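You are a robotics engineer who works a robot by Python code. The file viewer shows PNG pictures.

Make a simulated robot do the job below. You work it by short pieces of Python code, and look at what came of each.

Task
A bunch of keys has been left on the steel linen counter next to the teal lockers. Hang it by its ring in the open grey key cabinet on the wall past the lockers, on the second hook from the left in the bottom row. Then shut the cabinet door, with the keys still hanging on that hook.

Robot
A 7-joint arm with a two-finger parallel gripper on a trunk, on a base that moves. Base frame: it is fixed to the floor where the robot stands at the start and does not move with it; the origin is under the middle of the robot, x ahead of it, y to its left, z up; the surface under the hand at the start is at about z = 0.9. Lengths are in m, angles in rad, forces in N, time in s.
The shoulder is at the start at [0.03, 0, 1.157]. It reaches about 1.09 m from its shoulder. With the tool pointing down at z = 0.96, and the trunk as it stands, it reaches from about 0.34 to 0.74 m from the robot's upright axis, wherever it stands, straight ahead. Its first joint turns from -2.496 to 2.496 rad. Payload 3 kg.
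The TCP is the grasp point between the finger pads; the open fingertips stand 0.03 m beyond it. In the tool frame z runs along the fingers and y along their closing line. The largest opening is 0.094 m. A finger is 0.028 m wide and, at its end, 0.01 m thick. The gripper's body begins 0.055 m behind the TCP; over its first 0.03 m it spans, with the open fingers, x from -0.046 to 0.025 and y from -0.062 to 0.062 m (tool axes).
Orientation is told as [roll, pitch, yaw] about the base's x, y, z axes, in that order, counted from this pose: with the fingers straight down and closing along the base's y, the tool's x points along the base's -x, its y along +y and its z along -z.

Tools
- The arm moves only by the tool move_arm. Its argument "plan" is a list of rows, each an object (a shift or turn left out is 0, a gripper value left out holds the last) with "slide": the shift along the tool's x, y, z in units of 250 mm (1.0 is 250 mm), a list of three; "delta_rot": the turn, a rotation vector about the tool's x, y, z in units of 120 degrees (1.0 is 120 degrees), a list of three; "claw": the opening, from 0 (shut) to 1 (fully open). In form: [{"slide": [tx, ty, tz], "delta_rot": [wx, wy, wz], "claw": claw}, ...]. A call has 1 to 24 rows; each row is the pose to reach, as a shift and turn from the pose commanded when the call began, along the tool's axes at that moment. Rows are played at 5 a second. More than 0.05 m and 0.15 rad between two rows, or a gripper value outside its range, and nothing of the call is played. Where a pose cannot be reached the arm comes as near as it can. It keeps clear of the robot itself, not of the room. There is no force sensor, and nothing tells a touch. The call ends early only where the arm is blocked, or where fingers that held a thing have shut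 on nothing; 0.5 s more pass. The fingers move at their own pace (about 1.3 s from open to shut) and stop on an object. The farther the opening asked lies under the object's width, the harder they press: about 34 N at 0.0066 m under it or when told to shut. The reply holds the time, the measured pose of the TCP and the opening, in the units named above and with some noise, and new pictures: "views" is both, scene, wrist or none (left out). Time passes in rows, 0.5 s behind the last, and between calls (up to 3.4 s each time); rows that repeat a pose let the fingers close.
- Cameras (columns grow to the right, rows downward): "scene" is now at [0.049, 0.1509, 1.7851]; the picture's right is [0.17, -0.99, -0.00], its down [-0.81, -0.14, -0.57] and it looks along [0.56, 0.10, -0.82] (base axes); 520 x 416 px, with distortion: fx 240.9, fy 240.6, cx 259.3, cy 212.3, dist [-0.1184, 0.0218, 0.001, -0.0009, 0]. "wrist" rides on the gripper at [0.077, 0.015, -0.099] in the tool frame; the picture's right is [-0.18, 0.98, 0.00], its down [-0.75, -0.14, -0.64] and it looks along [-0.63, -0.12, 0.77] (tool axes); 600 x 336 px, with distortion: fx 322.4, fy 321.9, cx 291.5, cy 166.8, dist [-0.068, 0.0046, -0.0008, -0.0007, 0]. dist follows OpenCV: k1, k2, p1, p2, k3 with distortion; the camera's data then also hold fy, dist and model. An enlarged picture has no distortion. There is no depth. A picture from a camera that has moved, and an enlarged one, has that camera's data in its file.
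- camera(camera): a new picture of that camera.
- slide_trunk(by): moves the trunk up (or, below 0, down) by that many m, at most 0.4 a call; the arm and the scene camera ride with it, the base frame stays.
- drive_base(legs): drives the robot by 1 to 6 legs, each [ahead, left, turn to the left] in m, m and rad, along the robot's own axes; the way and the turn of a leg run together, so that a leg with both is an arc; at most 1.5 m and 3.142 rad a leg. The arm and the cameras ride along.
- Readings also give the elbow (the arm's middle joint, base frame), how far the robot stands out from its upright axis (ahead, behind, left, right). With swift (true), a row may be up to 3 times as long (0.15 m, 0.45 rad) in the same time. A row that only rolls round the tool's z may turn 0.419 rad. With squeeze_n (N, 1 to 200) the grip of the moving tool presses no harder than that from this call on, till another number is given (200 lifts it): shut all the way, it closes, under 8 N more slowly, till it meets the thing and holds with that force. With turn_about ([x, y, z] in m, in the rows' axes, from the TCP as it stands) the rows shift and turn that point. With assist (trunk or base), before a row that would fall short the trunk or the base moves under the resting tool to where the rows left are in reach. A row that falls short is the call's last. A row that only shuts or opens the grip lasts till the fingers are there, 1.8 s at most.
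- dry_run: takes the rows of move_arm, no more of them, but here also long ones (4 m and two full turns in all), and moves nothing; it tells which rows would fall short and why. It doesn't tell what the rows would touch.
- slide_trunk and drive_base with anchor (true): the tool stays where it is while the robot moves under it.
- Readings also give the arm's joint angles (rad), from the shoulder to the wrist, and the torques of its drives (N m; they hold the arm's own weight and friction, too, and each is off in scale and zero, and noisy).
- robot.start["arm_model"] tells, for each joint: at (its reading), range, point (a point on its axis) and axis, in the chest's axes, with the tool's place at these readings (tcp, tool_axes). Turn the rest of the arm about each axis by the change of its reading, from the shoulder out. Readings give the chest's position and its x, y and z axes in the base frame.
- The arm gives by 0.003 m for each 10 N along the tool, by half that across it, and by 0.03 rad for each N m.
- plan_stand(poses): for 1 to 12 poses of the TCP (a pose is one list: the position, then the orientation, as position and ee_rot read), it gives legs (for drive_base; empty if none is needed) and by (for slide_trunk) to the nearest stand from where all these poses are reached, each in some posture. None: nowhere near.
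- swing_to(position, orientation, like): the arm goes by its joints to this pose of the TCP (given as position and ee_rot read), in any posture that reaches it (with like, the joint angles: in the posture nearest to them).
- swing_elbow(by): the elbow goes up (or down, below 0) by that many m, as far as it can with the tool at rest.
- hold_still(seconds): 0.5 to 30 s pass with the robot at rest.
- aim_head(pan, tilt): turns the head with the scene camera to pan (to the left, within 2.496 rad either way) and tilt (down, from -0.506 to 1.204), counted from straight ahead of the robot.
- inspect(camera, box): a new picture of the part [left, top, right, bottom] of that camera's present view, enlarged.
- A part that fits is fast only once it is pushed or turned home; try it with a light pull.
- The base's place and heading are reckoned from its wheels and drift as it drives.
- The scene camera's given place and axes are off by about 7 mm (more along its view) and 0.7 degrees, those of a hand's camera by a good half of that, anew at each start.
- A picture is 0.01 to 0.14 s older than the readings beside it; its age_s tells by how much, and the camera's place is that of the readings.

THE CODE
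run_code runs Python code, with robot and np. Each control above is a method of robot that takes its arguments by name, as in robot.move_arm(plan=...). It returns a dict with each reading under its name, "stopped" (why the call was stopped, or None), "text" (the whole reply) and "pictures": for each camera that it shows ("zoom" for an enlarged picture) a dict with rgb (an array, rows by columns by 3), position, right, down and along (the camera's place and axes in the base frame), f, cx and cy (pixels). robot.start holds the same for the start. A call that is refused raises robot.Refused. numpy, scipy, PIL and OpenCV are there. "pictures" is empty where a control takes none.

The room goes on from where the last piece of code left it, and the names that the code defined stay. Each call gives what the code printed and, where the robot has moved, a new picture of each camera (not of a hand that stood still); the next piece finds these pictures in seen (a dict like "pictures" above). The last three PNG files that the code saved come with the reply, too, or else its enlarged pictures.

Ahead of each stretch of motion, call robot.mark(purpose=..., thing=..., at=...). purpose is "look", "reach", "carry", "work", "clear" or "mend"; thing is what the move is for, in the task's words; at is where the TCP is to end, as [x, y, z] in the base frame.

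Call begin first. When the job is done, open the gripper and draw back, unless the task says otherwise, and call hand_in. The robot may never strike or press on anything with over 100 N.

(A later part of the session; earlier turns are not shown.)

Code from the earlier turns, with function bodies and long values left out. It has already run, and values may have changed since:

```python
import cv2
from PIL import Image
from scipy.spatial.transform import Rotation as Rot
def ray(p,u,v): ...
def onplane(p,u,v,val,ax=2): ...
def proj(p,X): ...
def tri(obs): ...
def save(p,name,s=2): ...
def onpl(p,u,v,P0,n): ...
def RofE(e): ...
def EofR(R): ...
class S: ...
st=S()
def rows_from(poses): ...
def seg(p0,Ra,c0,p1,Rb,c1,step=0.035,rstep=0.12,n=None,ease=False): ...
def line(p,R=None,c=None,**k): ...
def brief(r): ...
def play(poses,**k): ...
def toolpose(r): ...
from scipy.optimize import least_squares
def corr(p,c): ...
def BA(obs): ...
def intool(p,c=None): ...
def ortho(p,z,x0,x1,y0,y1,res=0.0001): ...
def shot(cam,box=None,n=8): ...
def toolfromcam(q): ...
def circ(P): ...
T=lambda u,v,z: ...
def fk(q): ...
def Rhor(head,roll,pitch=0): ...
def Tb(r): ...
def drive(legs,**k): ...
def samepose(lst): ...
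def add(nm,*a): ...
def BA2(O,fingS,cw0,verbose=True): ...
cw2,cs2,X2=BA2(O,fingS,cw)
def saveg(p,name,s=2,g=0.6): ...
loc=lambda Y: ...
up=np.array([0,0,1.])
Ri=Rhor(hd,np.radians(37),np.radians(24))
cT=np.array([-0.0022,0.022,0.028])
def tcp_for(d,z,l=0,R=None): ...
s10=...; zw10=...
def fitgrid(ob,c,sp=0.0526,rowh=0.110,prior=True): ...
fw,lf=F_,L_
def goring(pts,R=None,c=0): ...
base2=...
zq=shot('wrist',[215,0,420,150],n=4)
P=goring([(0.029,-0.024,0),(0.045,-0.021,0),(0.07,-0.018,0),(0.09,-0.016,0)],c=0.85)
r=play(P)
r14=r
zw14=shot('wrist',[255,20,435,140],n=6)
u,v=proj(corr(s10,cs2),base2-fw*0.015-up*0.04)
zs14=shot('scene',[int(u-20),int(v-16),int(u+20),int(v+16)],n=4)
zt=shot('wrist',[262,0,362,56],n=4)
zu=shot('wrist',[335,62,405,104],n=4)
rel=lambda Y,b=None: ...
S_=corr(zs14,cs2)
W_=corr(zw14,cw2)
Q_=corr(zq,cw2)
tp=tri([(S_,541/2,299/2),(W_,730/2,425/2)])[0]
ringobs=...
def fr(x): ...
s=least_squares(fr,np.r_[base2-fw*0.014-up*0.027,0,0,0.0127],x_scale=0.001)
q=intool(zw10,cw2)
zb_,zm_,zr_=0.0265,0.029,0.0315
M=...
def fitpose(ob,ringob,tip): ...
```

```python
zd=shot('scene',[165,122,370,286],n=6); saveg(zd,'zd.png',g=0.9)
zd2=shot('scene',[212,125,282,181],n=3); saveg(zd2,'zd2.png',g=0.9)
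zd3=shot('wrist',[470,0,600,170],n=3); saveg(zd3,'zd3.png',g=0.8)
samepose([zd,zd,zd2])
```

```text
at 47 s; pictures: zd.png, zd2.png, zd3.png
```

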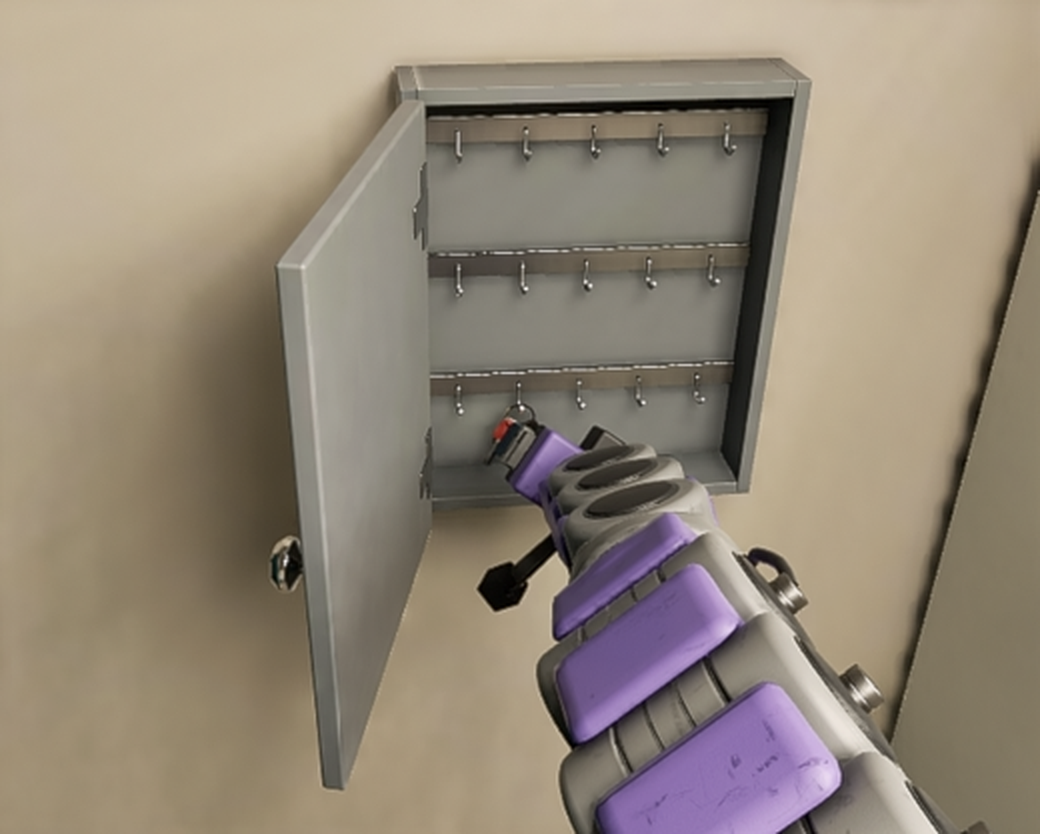

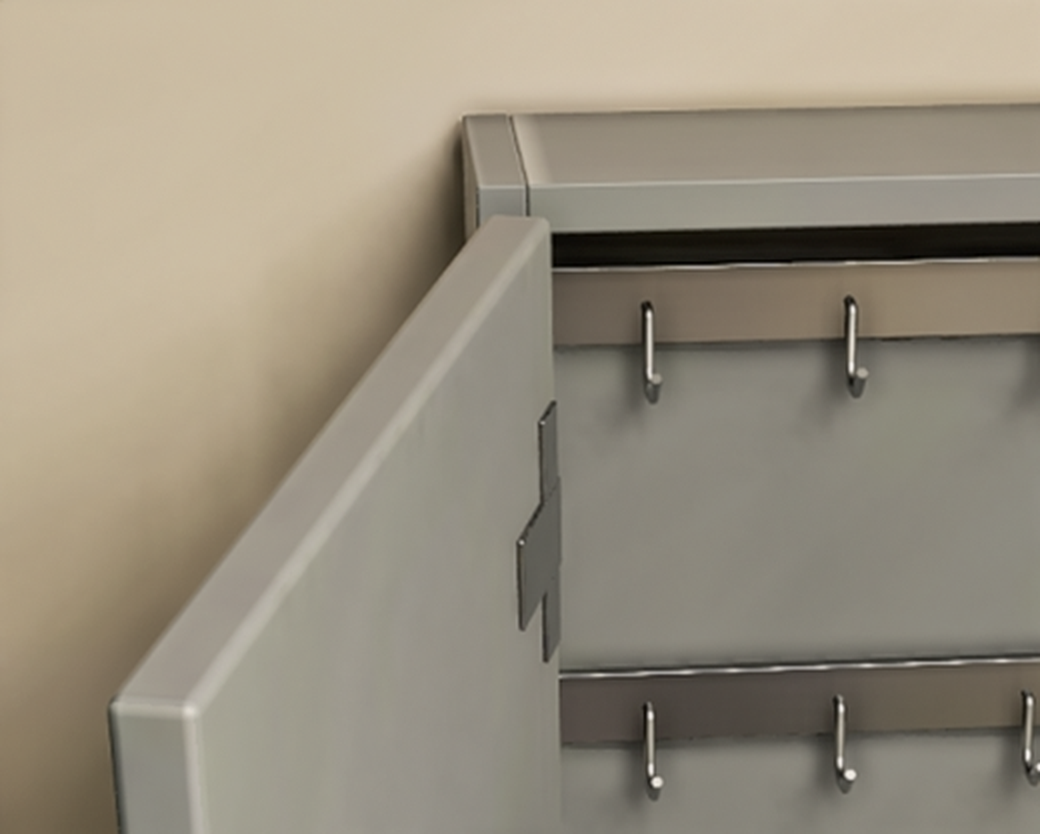

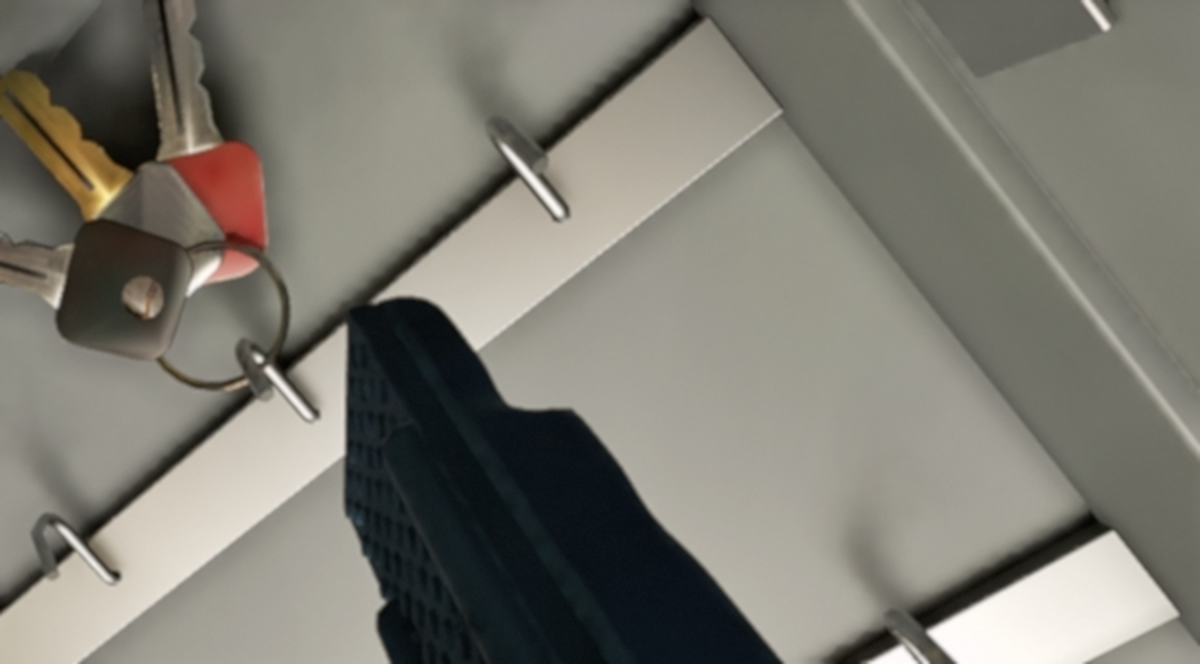

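```python
PT=lambda d,l,z: base2-fw*d+lf*l+up*z
def fdoor(x):
    c=x[:6]; df,zt_,zb2,lL,lR,th,hdx,gap,tk=x[6:]
    S1=corr(zd,c); S2=corr(zd2,c); res=[(c[:3]-cs2[:3])/0.004,(c[3:]-cs2[3:])/0.004,[(df-0.052)/0.002,(gap-0.002)/0.001,(tk-0.012)/0.002,(hdx-0.014)/0.003]]
    def e(S,X_,u,v): res.append((proj(S,X_)-[u/2,v/2])/S['f']/0.001)
    for k,(u,v) in zip((1,2,3,4,5),((460,411),(521,408),(581,405),(641,402),(700,399))): e(S1,PT(.026,(2-k)*.0526,-.011),u,v)
    for k,rw,(u,v) in ((1,2,(655,381)),(2,2,(861,375)),(1,1,(657,782)),(2,1,(849,775))): e(S2,PT(.026,(2-k)*.0526,-.011+.11*rw),u,v)
    e(S1,PT(df,lR,zt_),812,81); e(S1,PT(df,lR,zb2),749,491); e(S2,PT(df,lL,zt_),478,187)
    Wd=lL-lR-2*gap; a=np.array([np.sin(th),-np.cos(th)]); nn=np.array([np.cos(th),np.sin(th)]); h=np.array([df+hdx,lL-gap])
    e(S2,PT(*h,zt_-gap),495,214); e(S2,PT(*(h-nn*tk),zt_-gap),549,218)
    e(S2,PT(*(h+a*Wd),zt_-gap),108,706); e(S2,PT(*(h+a*Wd-nn*tk),zt_-gap),194,711)
    e(S1,PT(*(h+a*Wd),zb2+gap),323,788); e(S1,PT(*(h+a*Wd-nn*tk),zb2+gap),343,790)
    return np.concatenate(res)
s=least_squares(fdoor,np.r_[cs2,.052,.264,-.095,.097,-.202,1.78,.014,.002,.012],x_scale=0.001); print(s.cost,s.x); xd=s.x; cs3=s.x[:6]
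df,zt_,zb2,lL,lR,th0,hdx,gap,tk=xd[6:]; H=np.array([df+hdx,lL-gap]); Wd=lL-lR-2*gap
print('hinge',H,'edge',H+Wd*np.array([np.sin(th0),-np.cos(th0)]),np.degrees(th0))
print('knob',rel(onplane(corr(zd,cs3),285/2,563/2,base2[2]+(zt_+zb2)/2)))
print('robot',rel(Tb(r14)[0]),'tcp',rel(st.p),'elbow',rel(np.array(r14['elbow'])))
```

```text
9.966285961772185 [ 0.      0.0009 -0.0102 -0.0066 -0.0033 -0.0101  0.0521  0.2648 -0.0927
  0.0966 -0.2026  1.836   0.0204  0.0013  0.0137]
hinge [0.0725 0.0953] edge [0.3588 0.173 ] 105.19242728679491
knob [0.3568 0.1827 0.086 ]
robot [ 0.9545  0.0089 -1.3447] tcp [ 0.1225 -0.0199 -0.0186] elbow [0.5496 0.0163 0.1589]
at 47 s; pictures: none, as the robot has not moved
```

```python
from scipy.interpolate import CubicSpline
from scipy.spatial.transform import Slerp
def spline(way,step=0.03,n=None):
    Pp=np.array([w[0] for w in way]); Rs=Rot.from_matrix([w[1] for w in way]); cc=[w[2] for w in way]
    ds=np.maximum(np.linalg.norm(np.diff(Pp,axis=0),axis=1),(Rs[:-1].inv()*Rs[1:]).magnitude()*0.33); sN=np.r_[0,np.cumsum(ds)]
    cs_=CubicSpline(sN,Pp,bc_type='natural'); sl=Slerp(sN,Rs)
    n=n or int(np.ceil(sN[-1]/step)); t=np.arange(1,n+1)/n; t=np.clip((0.6*t+0.4*(3*t*t-2*t**3))*sN[-1],0,sN[-1])
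    return [(cs_(x),sl(x).as_matrix(),float(np.interp(x,sN,cc))) for x in t]
hd=np.arctan2(fw[1],fw[0])
def tipPose(d,l,z,R,c=0): return (PT(d,l,z)-R[:,2]*0.03,R,c)
def onDoor(th,r_,o):
    a=np.array([np.sin(th),-np.cos(th)]); nn=np.array([np.cos(th),np.sin(th)]); return H+a*r_+nn*o
def pathA(yw,pt,z,roll=0):
    Rd=Rhor(hd+yw,roll,pt); Rmid=Slerp([0,1],Rot.from_matrix([st.R,Rd]))
    way=[(st.p,st.R,st.c),tipPose(0.22,0.005,z/2-0.01,Rmid(0.4).as_matrix(),0.4),tipPose(0.35,0.07,z,Rmid(0.85).as_matrix()),tipPose(0.392,0.15,z,Rd),tipPose(0.38,0.205,z,Rd),tipPose(*onDoor(th0,0.272,0.03),z,Rd)]
    return spline(way,n=17),Rd
for yw in(-0.2,-0.45):
  for pt in (0.42,0.6):
    for z in (-0.01,):
        P,Rd=pathA(yw,pt,z); print(yw,pt,z,robot.dry_run(plan=rows_from(P))['text'])
```

```text
-0.2 0.42 -0.01 would fall short: row 9, 10, 11, 12, 13, 14, 15, 16, 17 (row 9: the arm would meet the robot's body; short by 0.015 m and 0.035 rad; another posture of the arm reaches the last pose; with assist the robot looks for a place from which the rows are in reach)
-0.2 0.6 -0.01 would fall short: row 11, 12, 13, 14, 15 (row 11: the arm would meet the robot's body; short by 0.021 m and 0.017 rad; another posture of the arm reaches the last pose; with assist the robot looks for a place from which the rows are in reach)
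-0.45 0.42 -0.01 would fall short: row 9, 10, 11, 12, 13, 14, 15, 16 (row 9: the arm would meet the robot's body; short by 0.007 m and 0.017 rad; another posture of the arm reaches the last pose; with assist the robot looks for a place from which the rows are in reach)
-0.45 0.6 -0.01 every row is in reach
at 47 s; pictures: scene, wrist
```

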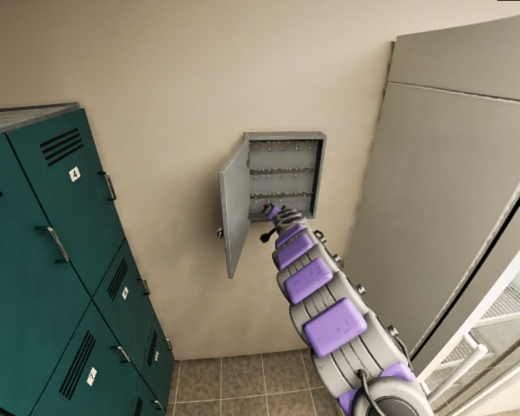

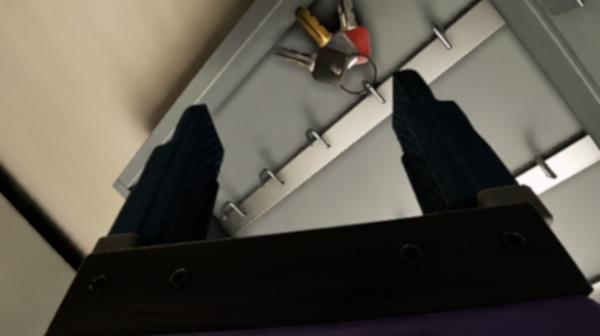

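```python
import itertools
def handpts(c):
    w=c*0.047; P_=[]
    for z in np.linspace(-0.055,0.03,9):
        t=0.011 if z>0.012 else 0.019
        P_+=[(x,s_*(w+t),z,0) for x in(-.014,.014) for s_ in(-1,1)]
    nf=len(P_)
    P_+=[(x,y,z,0) for x in(-.046,0,.025) for y in(-.062,0,.062) for z in(-.055,-.07,-.085)]
    P_+=[(x,y,z,0) for x in(-.07,0,.04) for y in(-.055,0,.055) for z in(-.09,-.115,-.14)]
    P_+=[(0.08,0.015,-0.102,0.032)]+[(0,0,z,0.06) for z in np.linspace(-.15,-.28,6)]
    return np.array(P_),nf
def clear(pose,th):
    p,R,c=pose; Hp,nf=handpts(c); Y=np.array([rel(p+R@h[:3]) for h in Hp])
    a=np.array([np.sin(th),-np.cos(th)]); nn=np.array([np.cos(th),np.sin(th)])
    L=np.c_[(Y[:,:2]-H)@a,(Y[:,:2]-H)@nn,Y[:,2]]
    lo=np.array([0,-tk,zb2]);hi=np.array([Wd,0,zt_]); dd=np.linalg.norm(np.maximum(0,np.maximum(lo-L,L-hi)),axis=1)-Hp[:,3]
    dk=np.linalg.norm(L-[Wd-0.025,0.018,0.08],axis=1)-0.022-Hp[:,3]
    return dd[:nf].min(),dd[nf:].min(),dk.min()
def pathA(yw,pt,z,roll=0):
    Rd=Rhor(hd+yw,roll,pt); r0,p0=np.radians(37),np.radians(24)
    Rm=lambda a,b: Rhor(hd+yw*b,r0+(roll-r0)*a,p0+(pt-p0)*a)
    way=[(st.p,st.R,st.c),tipPose(0.22,-0.005,-0.03+(z+0.03)*0.4,Rm(0.45,0.05),0.4),tipPose(0.345,0.055,-0.03+(z+0.03)*0.85,Rm(0.9,0.4)),tipPose(0.392,0.145,z,Rm(1,0.8)),tipPose(0.378,0.205,z,Rd),tipPose(*onDoor(th0,0.27,0.03),z,Rd)]
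    return spline(way,n=17),Rd
for yw,pt,z,ro in itertools.product((-0.3,-0.5),(0.2,0.42,0.6),(-0.02,0.16),(0,0.6)):
    P,Rd=pathA(yw,pt,z,ro); print(yw,pt,z,ro,np.min([clear(p,th0) for p in P],0),robot.dry_run(plan=rows_from(P))['text'][:110])
```

```text
-0.3 0.2 -0.02 0 [0.0116 0.0521 0.0611] would fall short: row 5, 6, 7, 8, 9, 10, 11, 12, 13, 14, 15, 16, 17 (row 5: joint 3, 5 at its end (1 is at the
-0.3 0.2 -0.02 0.6 [0.0071 0.0505 0.0559] would fall short: row 5, 6, 7, 8, 9, 10, 11, 12, 13, 14, 15, 16, 17 (row 5: joint 3, 5 at its end (1 is at the
-0.3 0.2 0.16 0 [0.0116 0.0522 0.0445] would fall short: row 9, 10, 11, 12, 13, 14, 15, 16, 17 (row 9: the arm would meet the robot's body; short by 
-0.3 0.2 0.16 0.6 [0.0071 0.0505 0.0417] would fall short: row 9, 10, 11, 12, 13, 14, 15, 16, 17 (row 9: the arm would meet the robot's body; short by 
-0.3 0.42 -0.02 0 [0.0115 0.038  0.0413] would fall short: row 9, 10, 11, 12, 13, 14, 15, 16, 17 (row 9: the arm would meet the robot's body; short by 
-0.3 0.42 -0.02 0.6 [0.0071 0.0369 0.0377] would fall short: row 9, 10, 11, 12, 13, 14, 15, 16, 17 (row 9: the arm would meet the robot's body; short by 
-0.3 0.42 0.16 0 [0.0115 0.0381 0.0456] every row is in reach
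-0.3 0.42 0.16 0.6 [0.0071 0.037  0.0432] every row is in reach
-0.3 0.6 -0.02 0 [0.0113 0.0259 0.0248] would fall short: row 11, 12, 13, 14, 15, 16 (row 11: the arm would meet the robot's body; short by 0.03 m and
-0.3 0.6 -0.02 0.6 [0.007  0.0237 0.0252] would fall short: row 11, 12, 13, 14, 15, 16 (row 11: the arm would meet the robot's body; short by 0.031 m an
-0.3 0.6 0.16 0 [0.0113 0.026  0.047 ] every row is in reach
-0.3 0.6 0.16 0.6 [0.007  0.0238 0.045 ] every row is in reach
-0.5 0.2 -0.02 0 [0.0157 0.0529 0.0624] would fall short: row 5, 6, 7, 8, 9, 10, 11, 12, 13, 14, 15, 16, 17 (row 5: joint 3, 5 at its end (1 is at the
-0.5 0.2 -0.02 0.6 [0.0119 0.0531 0.0564] would fall short: row 5, 6, 7, 8, 9, 10, 11, 12, 13, 14, 15, 16, 17 (row 5: joint 3, 5 at its end (1 is at the
-0.5 0.2 0.16 0 [0.0157 0.0536 0.0446] would fall short: row 8, 9, 10, 11, 12, 13, 14, 15, 16, 17 (row 8: the arm would meet the robot's body; short 
-0.5 0.2 0.16 0.6 [0.0119 0.0524 0.0419] would fall short: row 8, 9, 10, 11, 12, 13, 14, 15, 16, 17 (row 8: the arm would meet the robot's body; short 
-0.5 0.42 -0.02 0 [0.0147 0.0442 0.0435] would fall short: row 9, 10, 11, 12, 13, 14, 15, 16, 17 (row 9: the arm would meet the robot's body; short by 
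-0.5 0.42 -0.02 0.6 [0.0115 0.0442 0.0396] would fall short: row 9, 10, 11, 12, 13, 14, 15, 16, 17 (row 9: the arm would meet the robot's body; short by 
-0.5 0.42 0.16 0 [0.0147 0.0427 0.0458] every row is in reach
-0.5 0.42 0.16 0.6 [0.0115 0.0443 0.0434] every row is in reach
-0.5 0.6 -0.02 0 [0.0138 0.0315 0.027 ] would fall short: row 10 (row 10: the arm would meet the robot's body; short by 0.011 m and 0.017 rad; another
-0.5 0.6 -0.02 0.6 [0.011  0.0313 0.0267] would fall short: row 10, 11 (row 10: the arm would meet the robot's body; short by 0.01 m and 0.017 rad; anot
-0.5 0.6 0.16 0 [0.0137 0.0315 0.0472] every row is in reach
-0.5 0.6 0.16 0.6 [0.011  0.0313 0.0454] every row is in reach
at 47 s; pictures: scene, wrist
```

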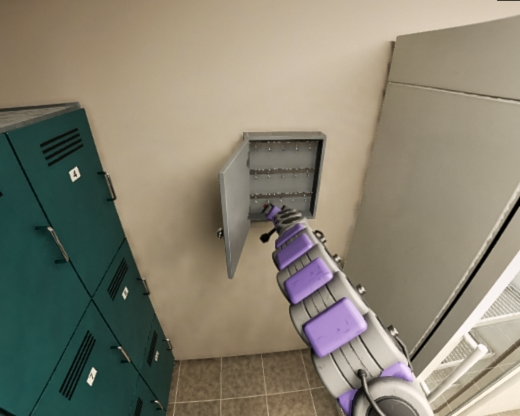

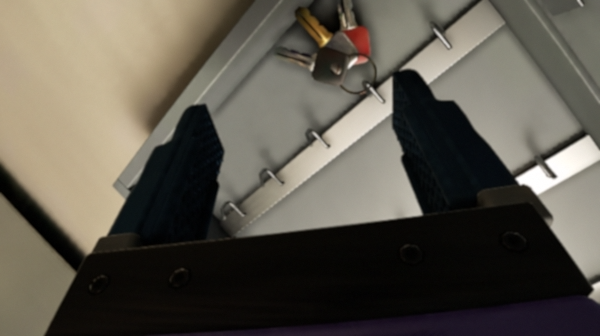

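```python
P,Rd=pathA(-0.5,0.42,0.16,0)
def arcPose(th,o=None):
    f=th/th0; R=Rhor(hd-0.5*f-0.12*(1-f),0,0.42*f+0.25*(1-f))
    nn=np.array([np.cos(th),np.sin(th)]); N=-fw*nn[0]+lf*nn[1]
    sup=max(-(R@[x,y,z-0.03])@N for x in(-.014,.014) for y,z in((-.011,.03),(.011,.03),(-.017,.014),(.017,.014)))
    return tipPose(*onDoor(th,0.27*f+0.262*(1-f),sup+(o or 0)),0.16,R)
t=robot.dry_run(plan=rows_from(P+[arcPose(t_) for t_ in np.linspace(th0,0,7)]))['text']; print(t)
if t.startswith('every'):
    robot.mark(purpose='reach',thing='cabinet door',at=P[-1][0].tolist())
    r=play(P,squeeze_n=200); r15=r
    s15=shot('scene',n=2); save(s15,'s15.png')
```

```text
every row is in reach
stopped None; time 52.1; position [0.4824, -1.8204, 1.5172]; ee_rot [-0.003, -1.154, -1.92]; gripper_width 0.0; joint angles [-0.738, 0.12, -0.021, 0.344, 1.993, -0.396, -1.553]; joint torques [0.56, -16.48, -2.37, -6.73, -1.5, -0.19, 0.32]; elbow [0.4076, -1.4504, 1.6666]; robot x, y, heading [0.1944, -1.2498, -1.444]; chest position [0.1953, -1.255, 1.2429]; 
cmd [ 0.4798 -1.8203  1.5172] err [ 0.0026 -0.0001  0.    ] rot err [-0.0026  0.0022  0.0019]
at 52 s; pictures: scene, wrist, s15.png
```

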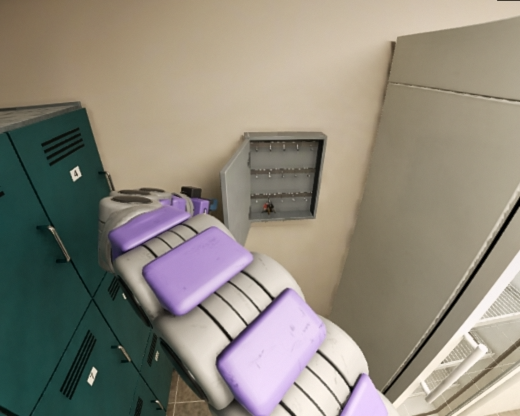

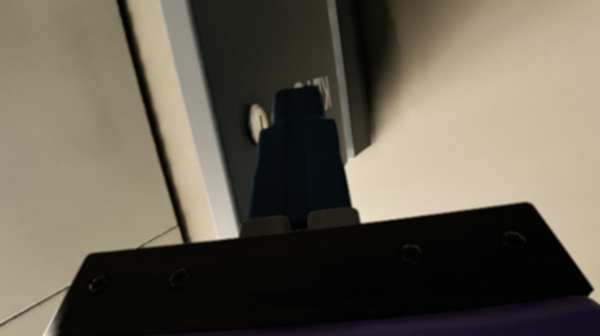

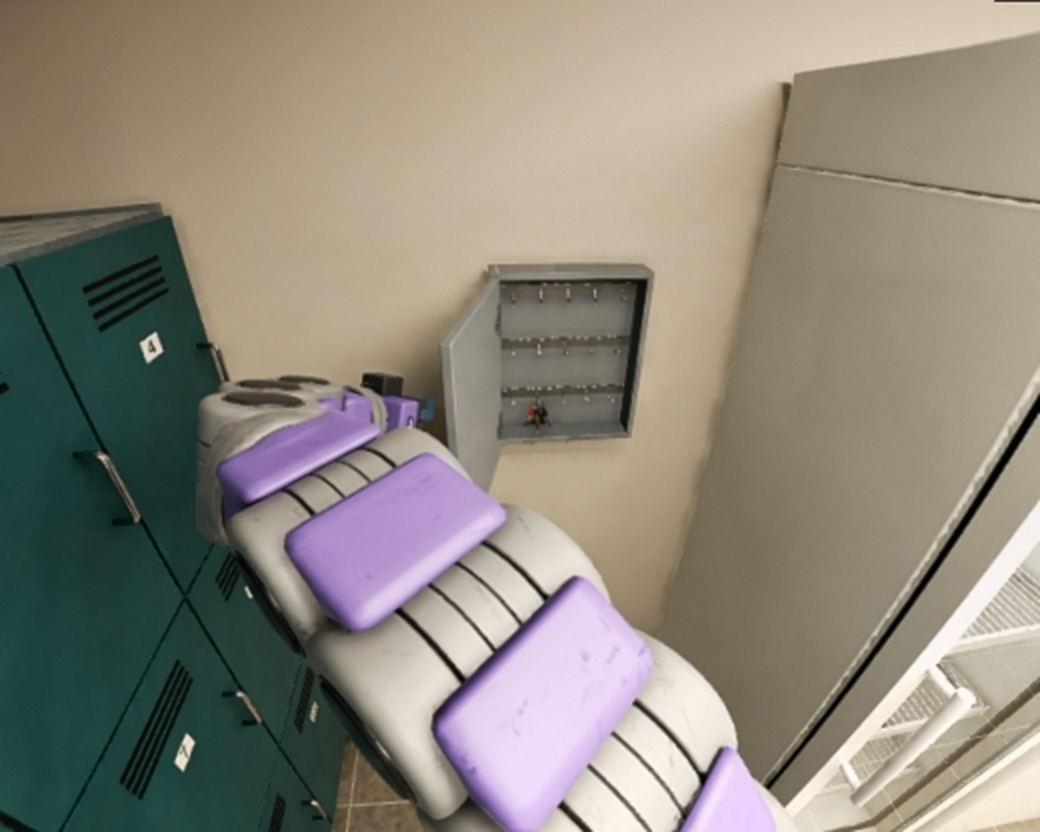

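```python
zk2=shot('scene',[247,188,291,223],n=4); saveg(zk2,'zk2.png',g=0.8)
zl2=shot('wrist',[130,0,430,240],n=4); saveg(zl2,'zl2.png',g=0.6)
w15=shot('wrist',n=4)
a_=np.array([np.sin(th0),-np.cos(th0)]); nn=np.array([np.cos(th0),np.sin(th0)]); N=-fw*nn[0]+lf*nn[1]
for nm,(u,v) in dict(lock=(260,123),lockT=(262,143),lockB=(255,104),edge=(207,150),text=(325,92)).items():
    Y=rel(onpl(corr(w15,cw2),u,v,PT(*H,0),N)); print(nm,Y,(Y[:2]-H)@a_)
```

```text
lock [0.3113 0.1601 0.163 ] 0.24738754124919535
lockT [0.3136 0.1607 0.1739] 0.24984575219618105
lockB [0.3129 0.1606 0.1522] 0.249117081313101
edge [0.3648 0.1746 0.1639] 0.3028972499858342
text [0.1399 0.1136 0.162 ] 0.06977361573872308
at 52 s; pictures: zk2.png, zl2.png
```

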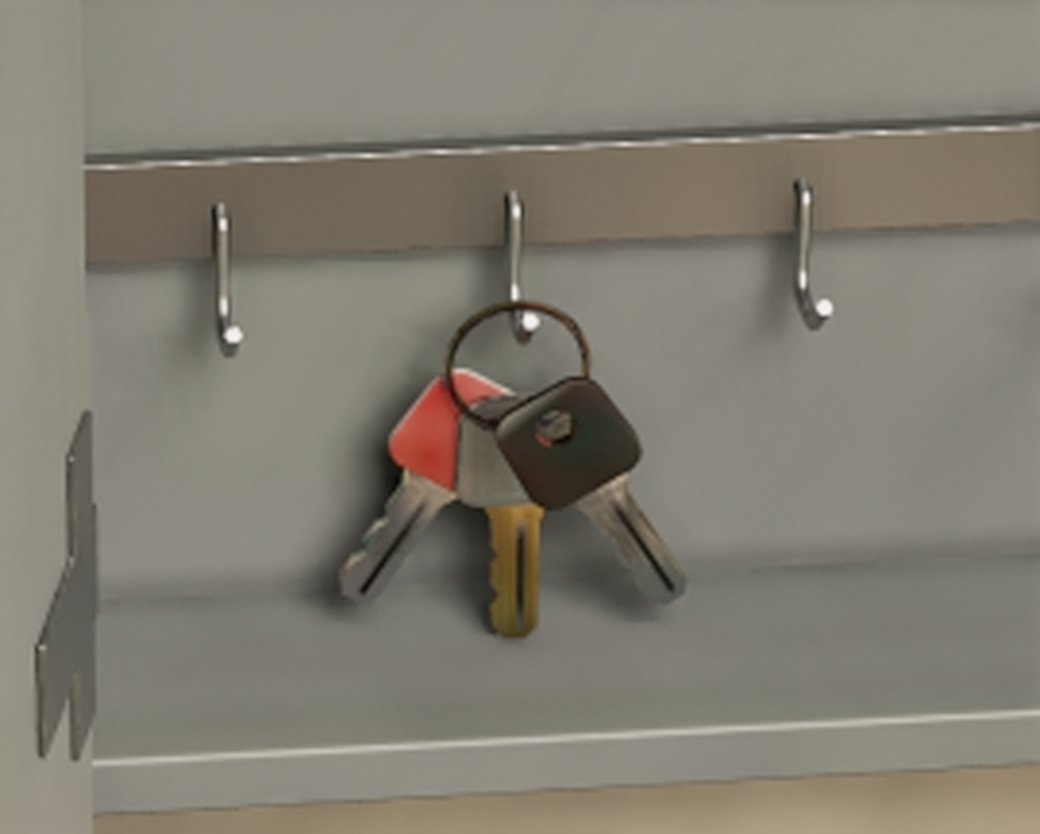

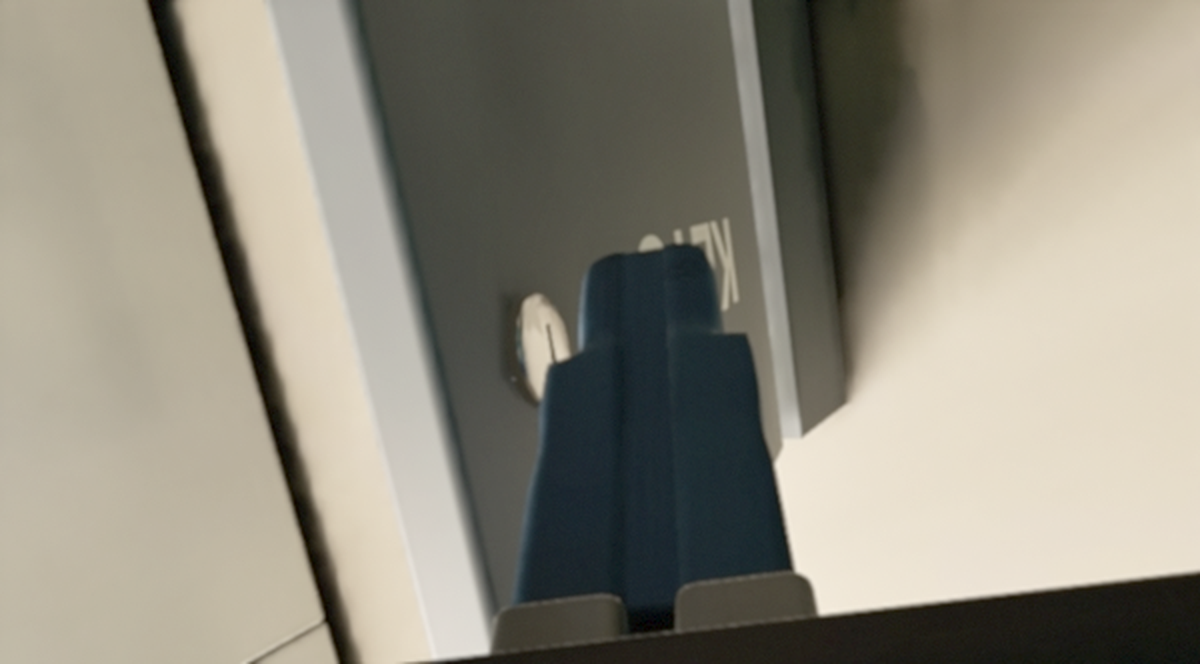

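```python
def arcP(th,o=0):
    p,R,c=arcPose(th,o); return p+up*0.045,R,c
t=np.arange(1,22)/21; ths=th0+(0.008-th0)*(0.15*t+0.85*(3*t*t-2*t**3))
a0=arcP(th0,0.006)
P=[((st.p+a0[0])/2+N*0.003,st.R,0),a0]+[arcP(x) for x in ths]
tx=robot.dry_run(plan=rows_from(P))['text']; print(tx,np.min([clear(p,x)[1:] for p,x in zip(P[2:],ths)],0))
if tx.startswith('every'):
    robot.mark(purpose='work',thing='cabinet door',at=arcP(0,-0.006)[0].tolist())
    r=play(P); r16=r
    w16=shot('wrist',n=6); saveg(w16,'w16.png',g=0.7)
    zd16=shot('scene',[225,122,355,226],n=4); saveg(zd16,'zd16.png',g=0.9)
    p16,R16=toolfromcam(w16); print('tip',rel(p16+R16[:,2]*0.03))
```

```text
would fall short: row 19, 20, 21, 22, 23 (row 19: joint 7 at its end (1 is at the shoulder); short by 0.005 m and 0.0 rad; another posture of the arm reaches the last pose; with assist the robot looks for a place from which the rows are in reach) [0.0454 0.0898]
at 52 s; pictures: scene, wrist
```

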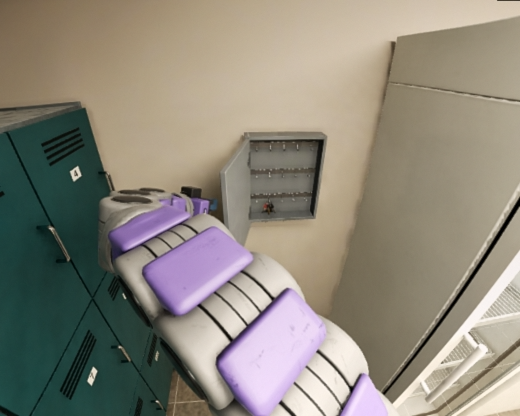

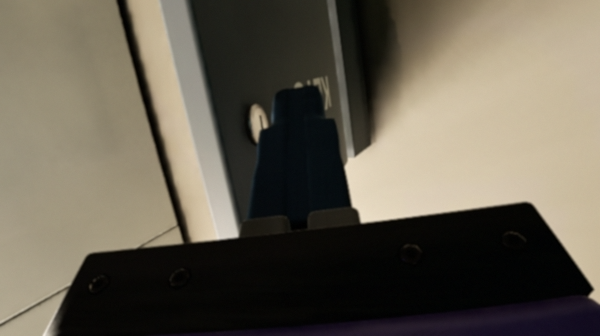

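```python
def arcQ(th,ye,pe,re_=0,o=0):
    f=th/th0; R=Rhor(hd-0.5*f+ye*(1-f),re_*(1-f),0.42*f+pe*(1-f))
    nn=np.array([np.cos(th),np.sin(th)]); N=-fw*nn[0]+lf*nn[1]
    sup=max(-(R@[x,y,z-0.03])@N for x in(-.014,.014) for y,z in((-.011,.03),(.011,.03),(-.017,.014),(.017,.014)))
    return tipPose(*onDoor(th,0.27*f+0.255*(1-f),sup+o),0.205,R)
for ye,pe in itertools.product((-0.12,-0.3,-0.5),(0.0,0.1,0.25)):
    P=[((st.p+a0[0])/2+N*0.003,st.R,0),a0]+[arcQ(x,ye,pe) for x in ths]+[arcQ(0,ye,pe,o=-0.012)]
    print(ye,pe,robot.dry_run(plan=rows_from(P))['text'][:120])
```

```text
-0.12 0.0 every row is in reach
-0.12 0.1 every row is in reach
-0.12 0.25 would fall short: row 20, 21, 22, 23, 24 (row 20: joint 7 at its end (1 is at the shoulder); short by 0.022 m and 0.017 
-0.3 0.0 every row is in reach
-0.3 0.1 every row is in reach
-0.3 0.25 every row is in reach
-0.5 0.0 every row is in reach
-0.5 0.1 every row is in reach
-0.5 0.25 every row is in reach
at 52 s; pictures: scene, wrist
```

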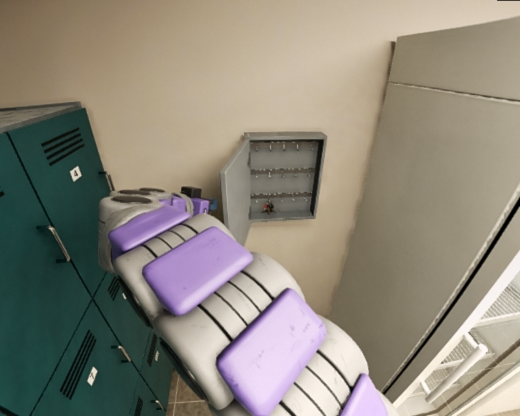

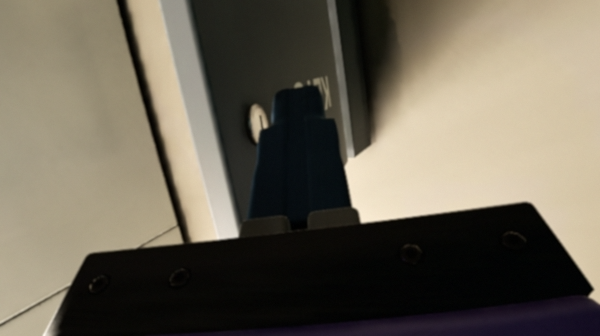

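```python
ye,pe=-0.3,0.1
P=[((st.p+a0[0])/2+N*0.003,st.R,0),a0]+[arcQ(x,ye,pe) for x in ths]
print(np.min([clear(p,x)[1:] for p,x in zip(P[2:],ths)],0))
robot.mark(purpose='work',thing='cabinet door',at=arcQ(0,ye,pe,o=-0.005)[0].tolist())
r=play(P); r16=r
w16=shot('wrist',n=6); saveg(w16,'w16.png',g=0.7)
zd16=shot('scene',[225,122,355,226],n=4); saveg(zd16,'zd16.png',g=0.9)
p16,R16=toolfromcam(w16); print('tip',rel(p16+R16[:,2]*0.03))
```

```text
[0.0455 0.0896]
stopped None; time 58.0; position [0.1644, -2.1116, 1.5538]; ee_rot [0.013, -1.467, -1.737]; gripper_width 0.0; joint angles [0.044, 0.239, 0.049, 0.232, 1.653, -0.059, -1.71]; joint torques [-0.55, -20.62, -1.09, -7.13, -0.08, -0.11, 0.26]; elbow [0.1979, -1.6486, 1.6012]; robot x, y, heading [0.1945, -1.2498, -1.444]; chest position [0.1937, -1.2559, 1.2422]; 
cmd [ 0.1599 -2.1117  1.5528] err [0.0045 0.0001 0.001 ] rot err [ 0.0022 -0.0017  0.0014]
tip [ 0.0805 -0.1569  0.2054]
at 58 s; pictures: scene, wrist, w16.png, zd16.png
```

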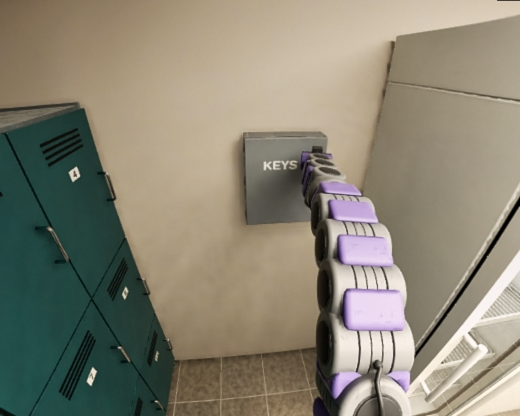

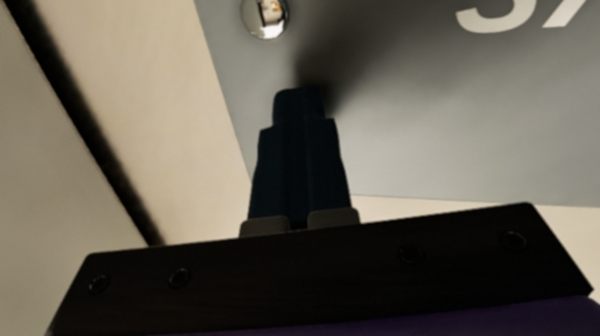

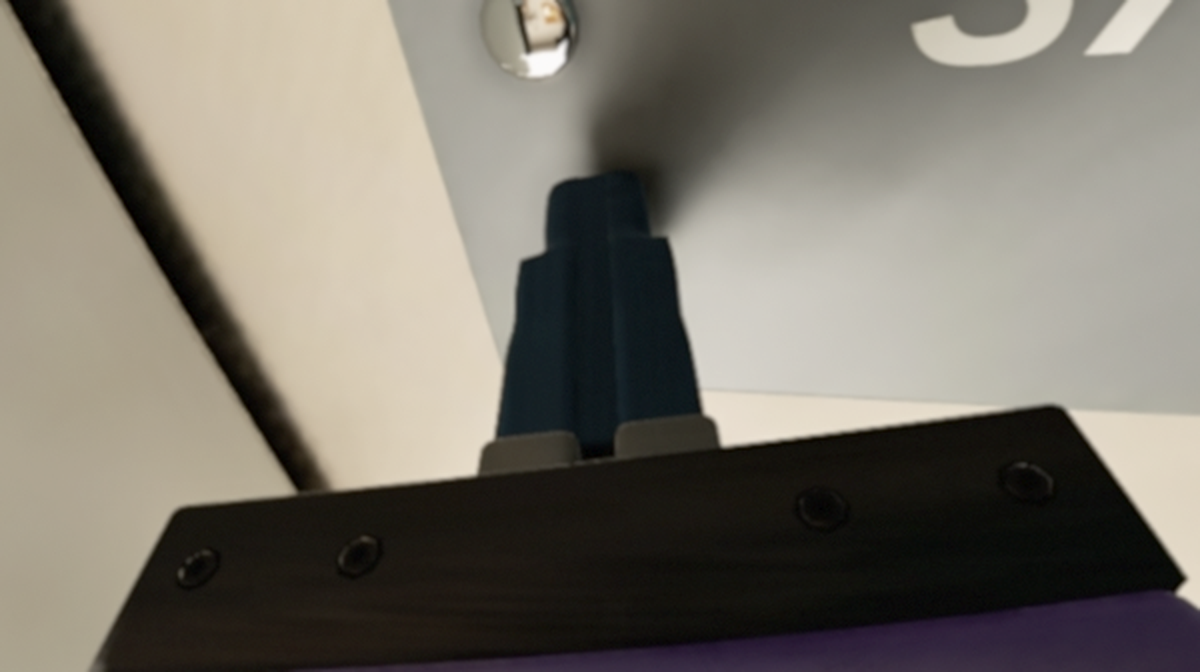

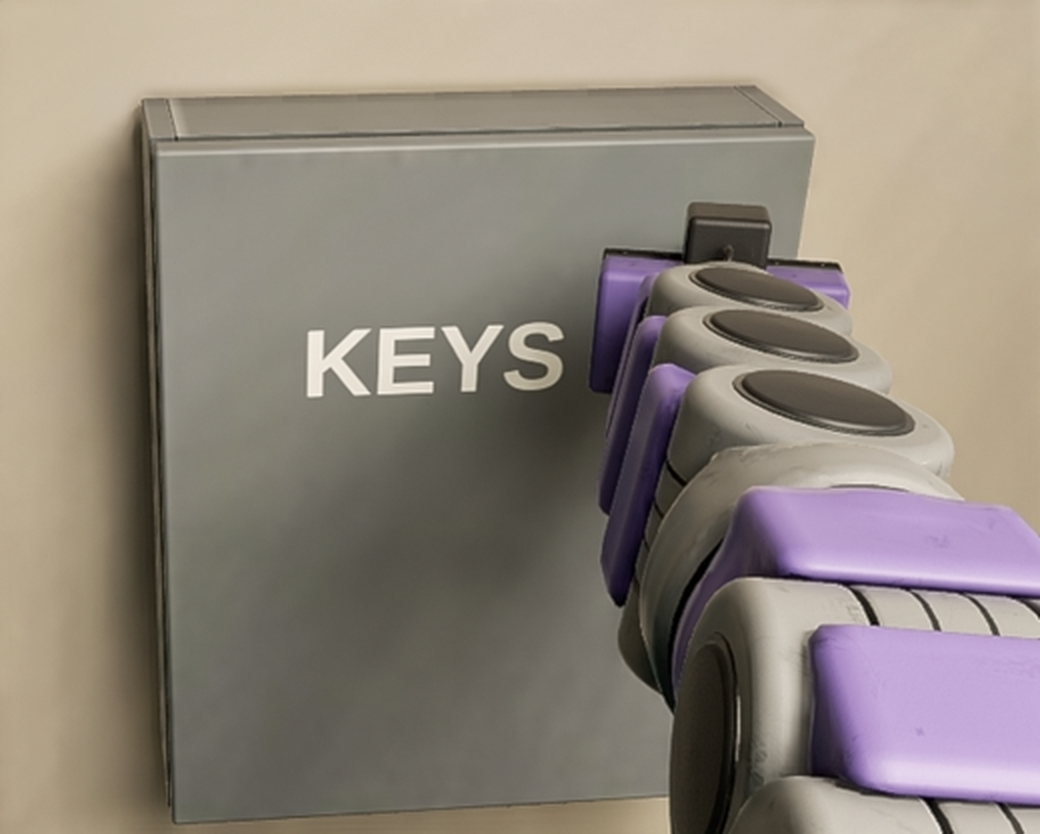

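```python
gl=shot('scene',[238,127,263,147],n=4); gr=shot('scene',[308,126,333,146],n=4); samepose([gl,gr,zd16])
saveg(gl,'gl.png',g=0.9); saveg(gr,'gr.png',g=0.9)
def topview(p,l0,l1):
    p=corr(p,cs3); ls=np.arange(l0,l1,-0.0003); ds=np.arange(0.02,0.09,0.0002)
    P_=base2+up*zt_-fw*ds[:,None,None]+lf*ls[None,:,None]-p['position']; a=P_@p['along']
    return cv2.remap(p['rgb'],(p['f']*(P_@p['right'])/a+p['cx']).astype(np.float32),(p['f']*(P_@p['down'])/a+p['cy']).astype(np.float32),cv2.INTER_CUBIC)
gt=shot('scene',[240,105,332,178],n=4); samepose([gt,zd16])
Image.fromarray(topview(gt,0.11,-0.215)).save('top.png')
```

```text
at 58 s; pictures: gl.png, gr.png, top.png
```

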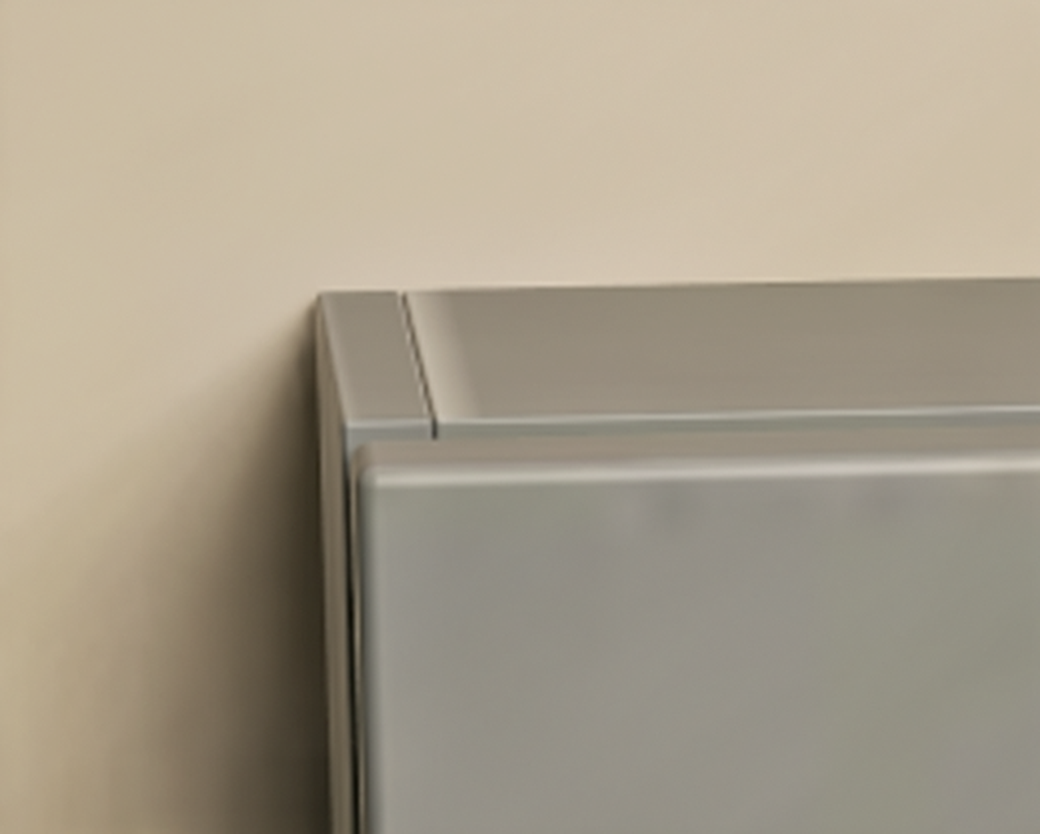

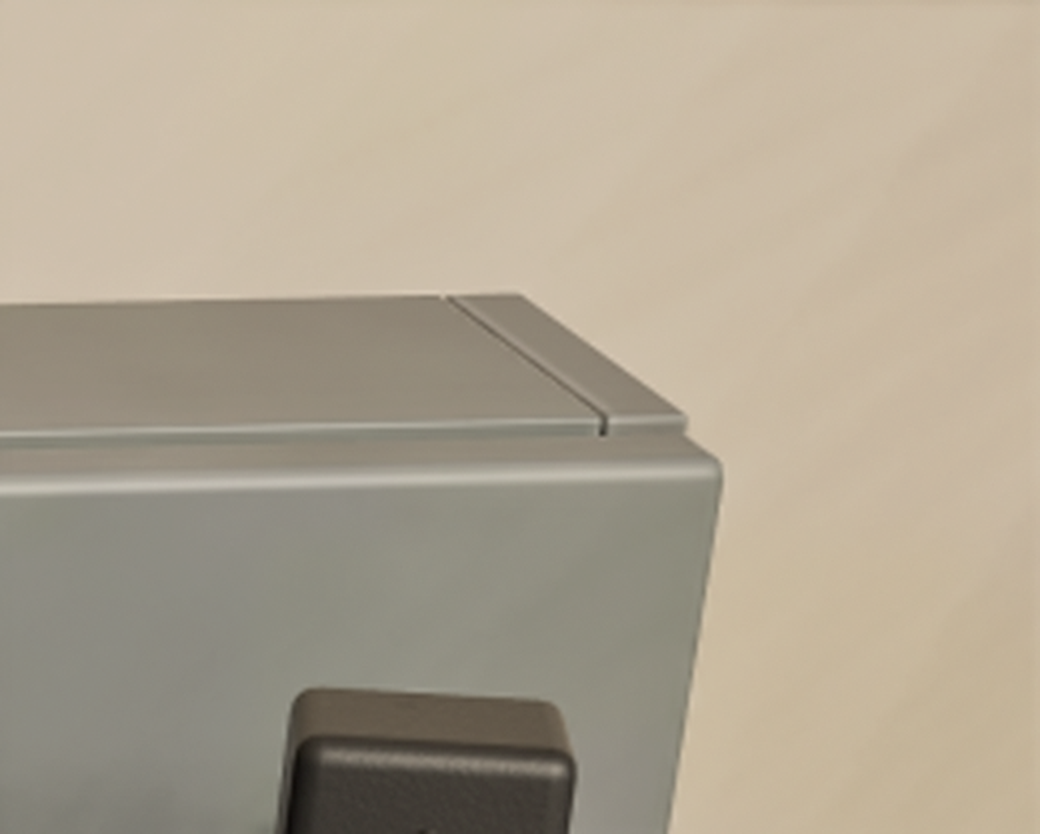

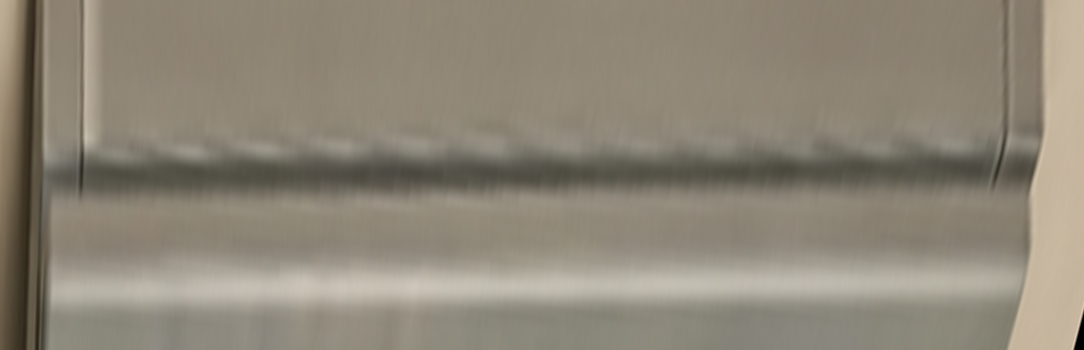

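```python
W_=corr(w16,cw2)
for u,v in((720,390),(950,402),(1190,415)): print('top',rel(onplane(W_,u/2,v/2,base2[2]+zt_-0.002)))
for u,v in((388,0),(445,185),(500,355)): print('right',rel(onpl(W_,u/2,v/2,PT(0,lR+0.0015,0),lf)))
print([rel(p16+R16@[x,y,0.03])[0] for x in(-.014,.014) for y in(-.009,.009)])
```

```text
top [ 0.0666 -0.1352  0.2628]
top [ 0.0661 -0.0762  0.2628]
top [ 0.0663 -0.023   0.2628]
right [ 0.0701 -0.2011  0.1513]
right [ 0.0701 -0.2011  0.1961]
right [ 0.0692 -0.2011  0.252 ]
[np.float64(0.08177505395187235), np.float64(0.07645011653933183), np.float64(0.08456782557736488), np.float64(0.07924288816482436)]
at 58 s; pictures: none, as the robot has not moved
```

```python
r=play([(st.p+fw*x,st.R,0) for x in(0.004,0.0075,0.0095,0.0105)]); r17=r
w17=shot('wrist',n=6); p17,R17=toolfromcam(w17); print([rel(p17+R17@[x,y,0.03])[0] for x in(-.014,.014) for y in(-.009,.009)])
gr2=shot('scene',[308,126,333,146],n=4); saveg(gr2,'gr2.png',g=0.9)
```

```text
stopped None; time 58.9; position [0.1658, -2.1178, 1.5539]; ee_rot [0.002, -1.466, -1.725]; gripper_width 0.0; joint angles [0.002, 0.253, 0.077, 0.211, 1.833, -0.063, -1.929]; joint torques [-0.12, -21.1, -2.89, -16.84, -0.31, 2.43, 0.34]; elbow [0.199, -1.6614, 1.592]; robot x, y, heading [0.1945, -1.2497, -1.444]; chest position [0.1926, -1.2537, 1.241]; 
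cmd [ 0.1614 -2.1221  1.5528] err [0.0044 0.0043 0.0011] rot err [ 0.0033 -0.0007  0.0025]
[np.float64(0.07446765550036177), np.float64(0.06914893199438357), np.float64(0.07734472439564702), np.float64(0.07202600088966836)]
at 59 s; pictures: scene, wrist, gr2.png
```

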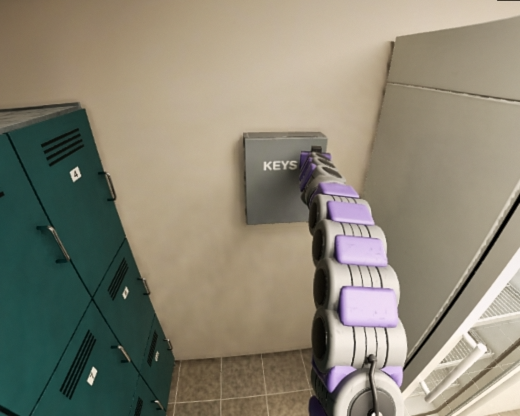

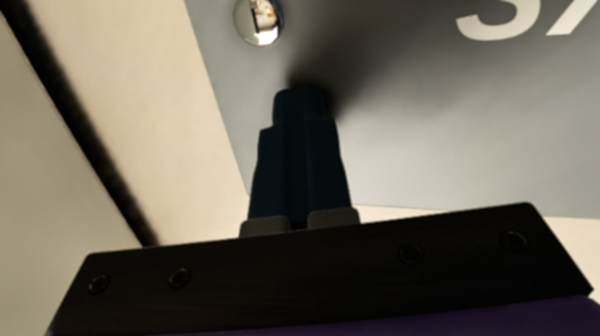

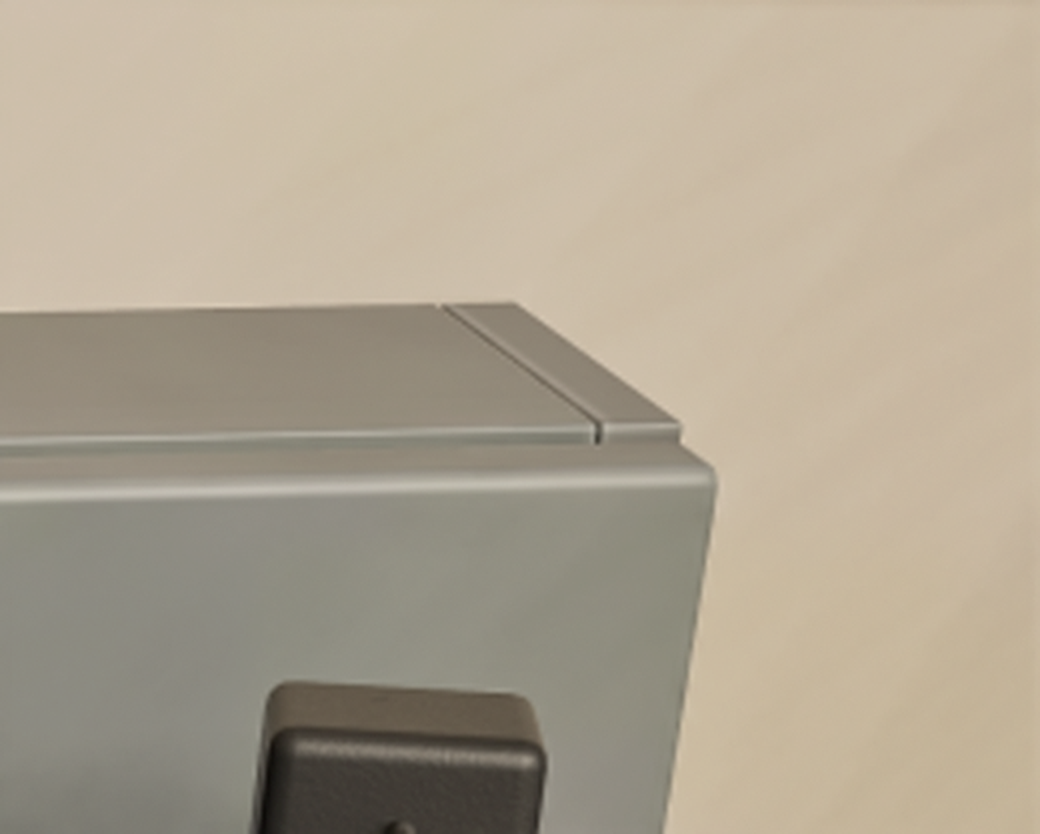

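```python
pe_=st.p-fw*0.19-up*0.09+lf*0.02
P=[(st.p-fw*0.012,st.R,0)]+[(a,b,1.0) for a,b,c in seg(st.p-fw*0.012,st.R,0,pe_,Rhor(hd-0.3,0,0.25),1,n=7,ease=True)]
tx=robot.dry_run(plan=rows_from(P))['text']; print(tx)
if not tx.startswith('every'): P=P[:4]
robot.mark(purpose='clear',thing='cabinet door',at=P[-1][0].tolist())
r=play(P)
ze=shot('scene',[215,120,355,232],n=3); saveg(ze,'ze.png',g=0.9)
gr3=shot('scene',[308,126,333,146],n=4); saveg(gr3,'gr3.png',g=0.9)
```

```text
every row is in reach
stopped None; time 61.6; position [0.1569, -1.931, 1.4661]; ee_rot [-0.009, -1.324, -1.71]; gripper_width 0.0937; joint angles [-0.012, 0.061, 0.22, 0.492, 0.586, -0.176, -0.909]; joint torques [0.42, -14.21, -2.91, -6.06, -0.43, -1.0, 0.19]; elbow [0.1382, -1.5134, 1.6363]; robot x, y, heading [0.1945, -1.2498, -1.444]; chest position [0.192, -1.2559, 1.2407]; 
cmd [ 0.1535 -1.9312  1.4629] err [0.0034 0.0002 0.0032] rot err [-0.0028  0.0027  0.0059]
at 62 s; pictures: scene, wrist, ze.png, gr3.png
```

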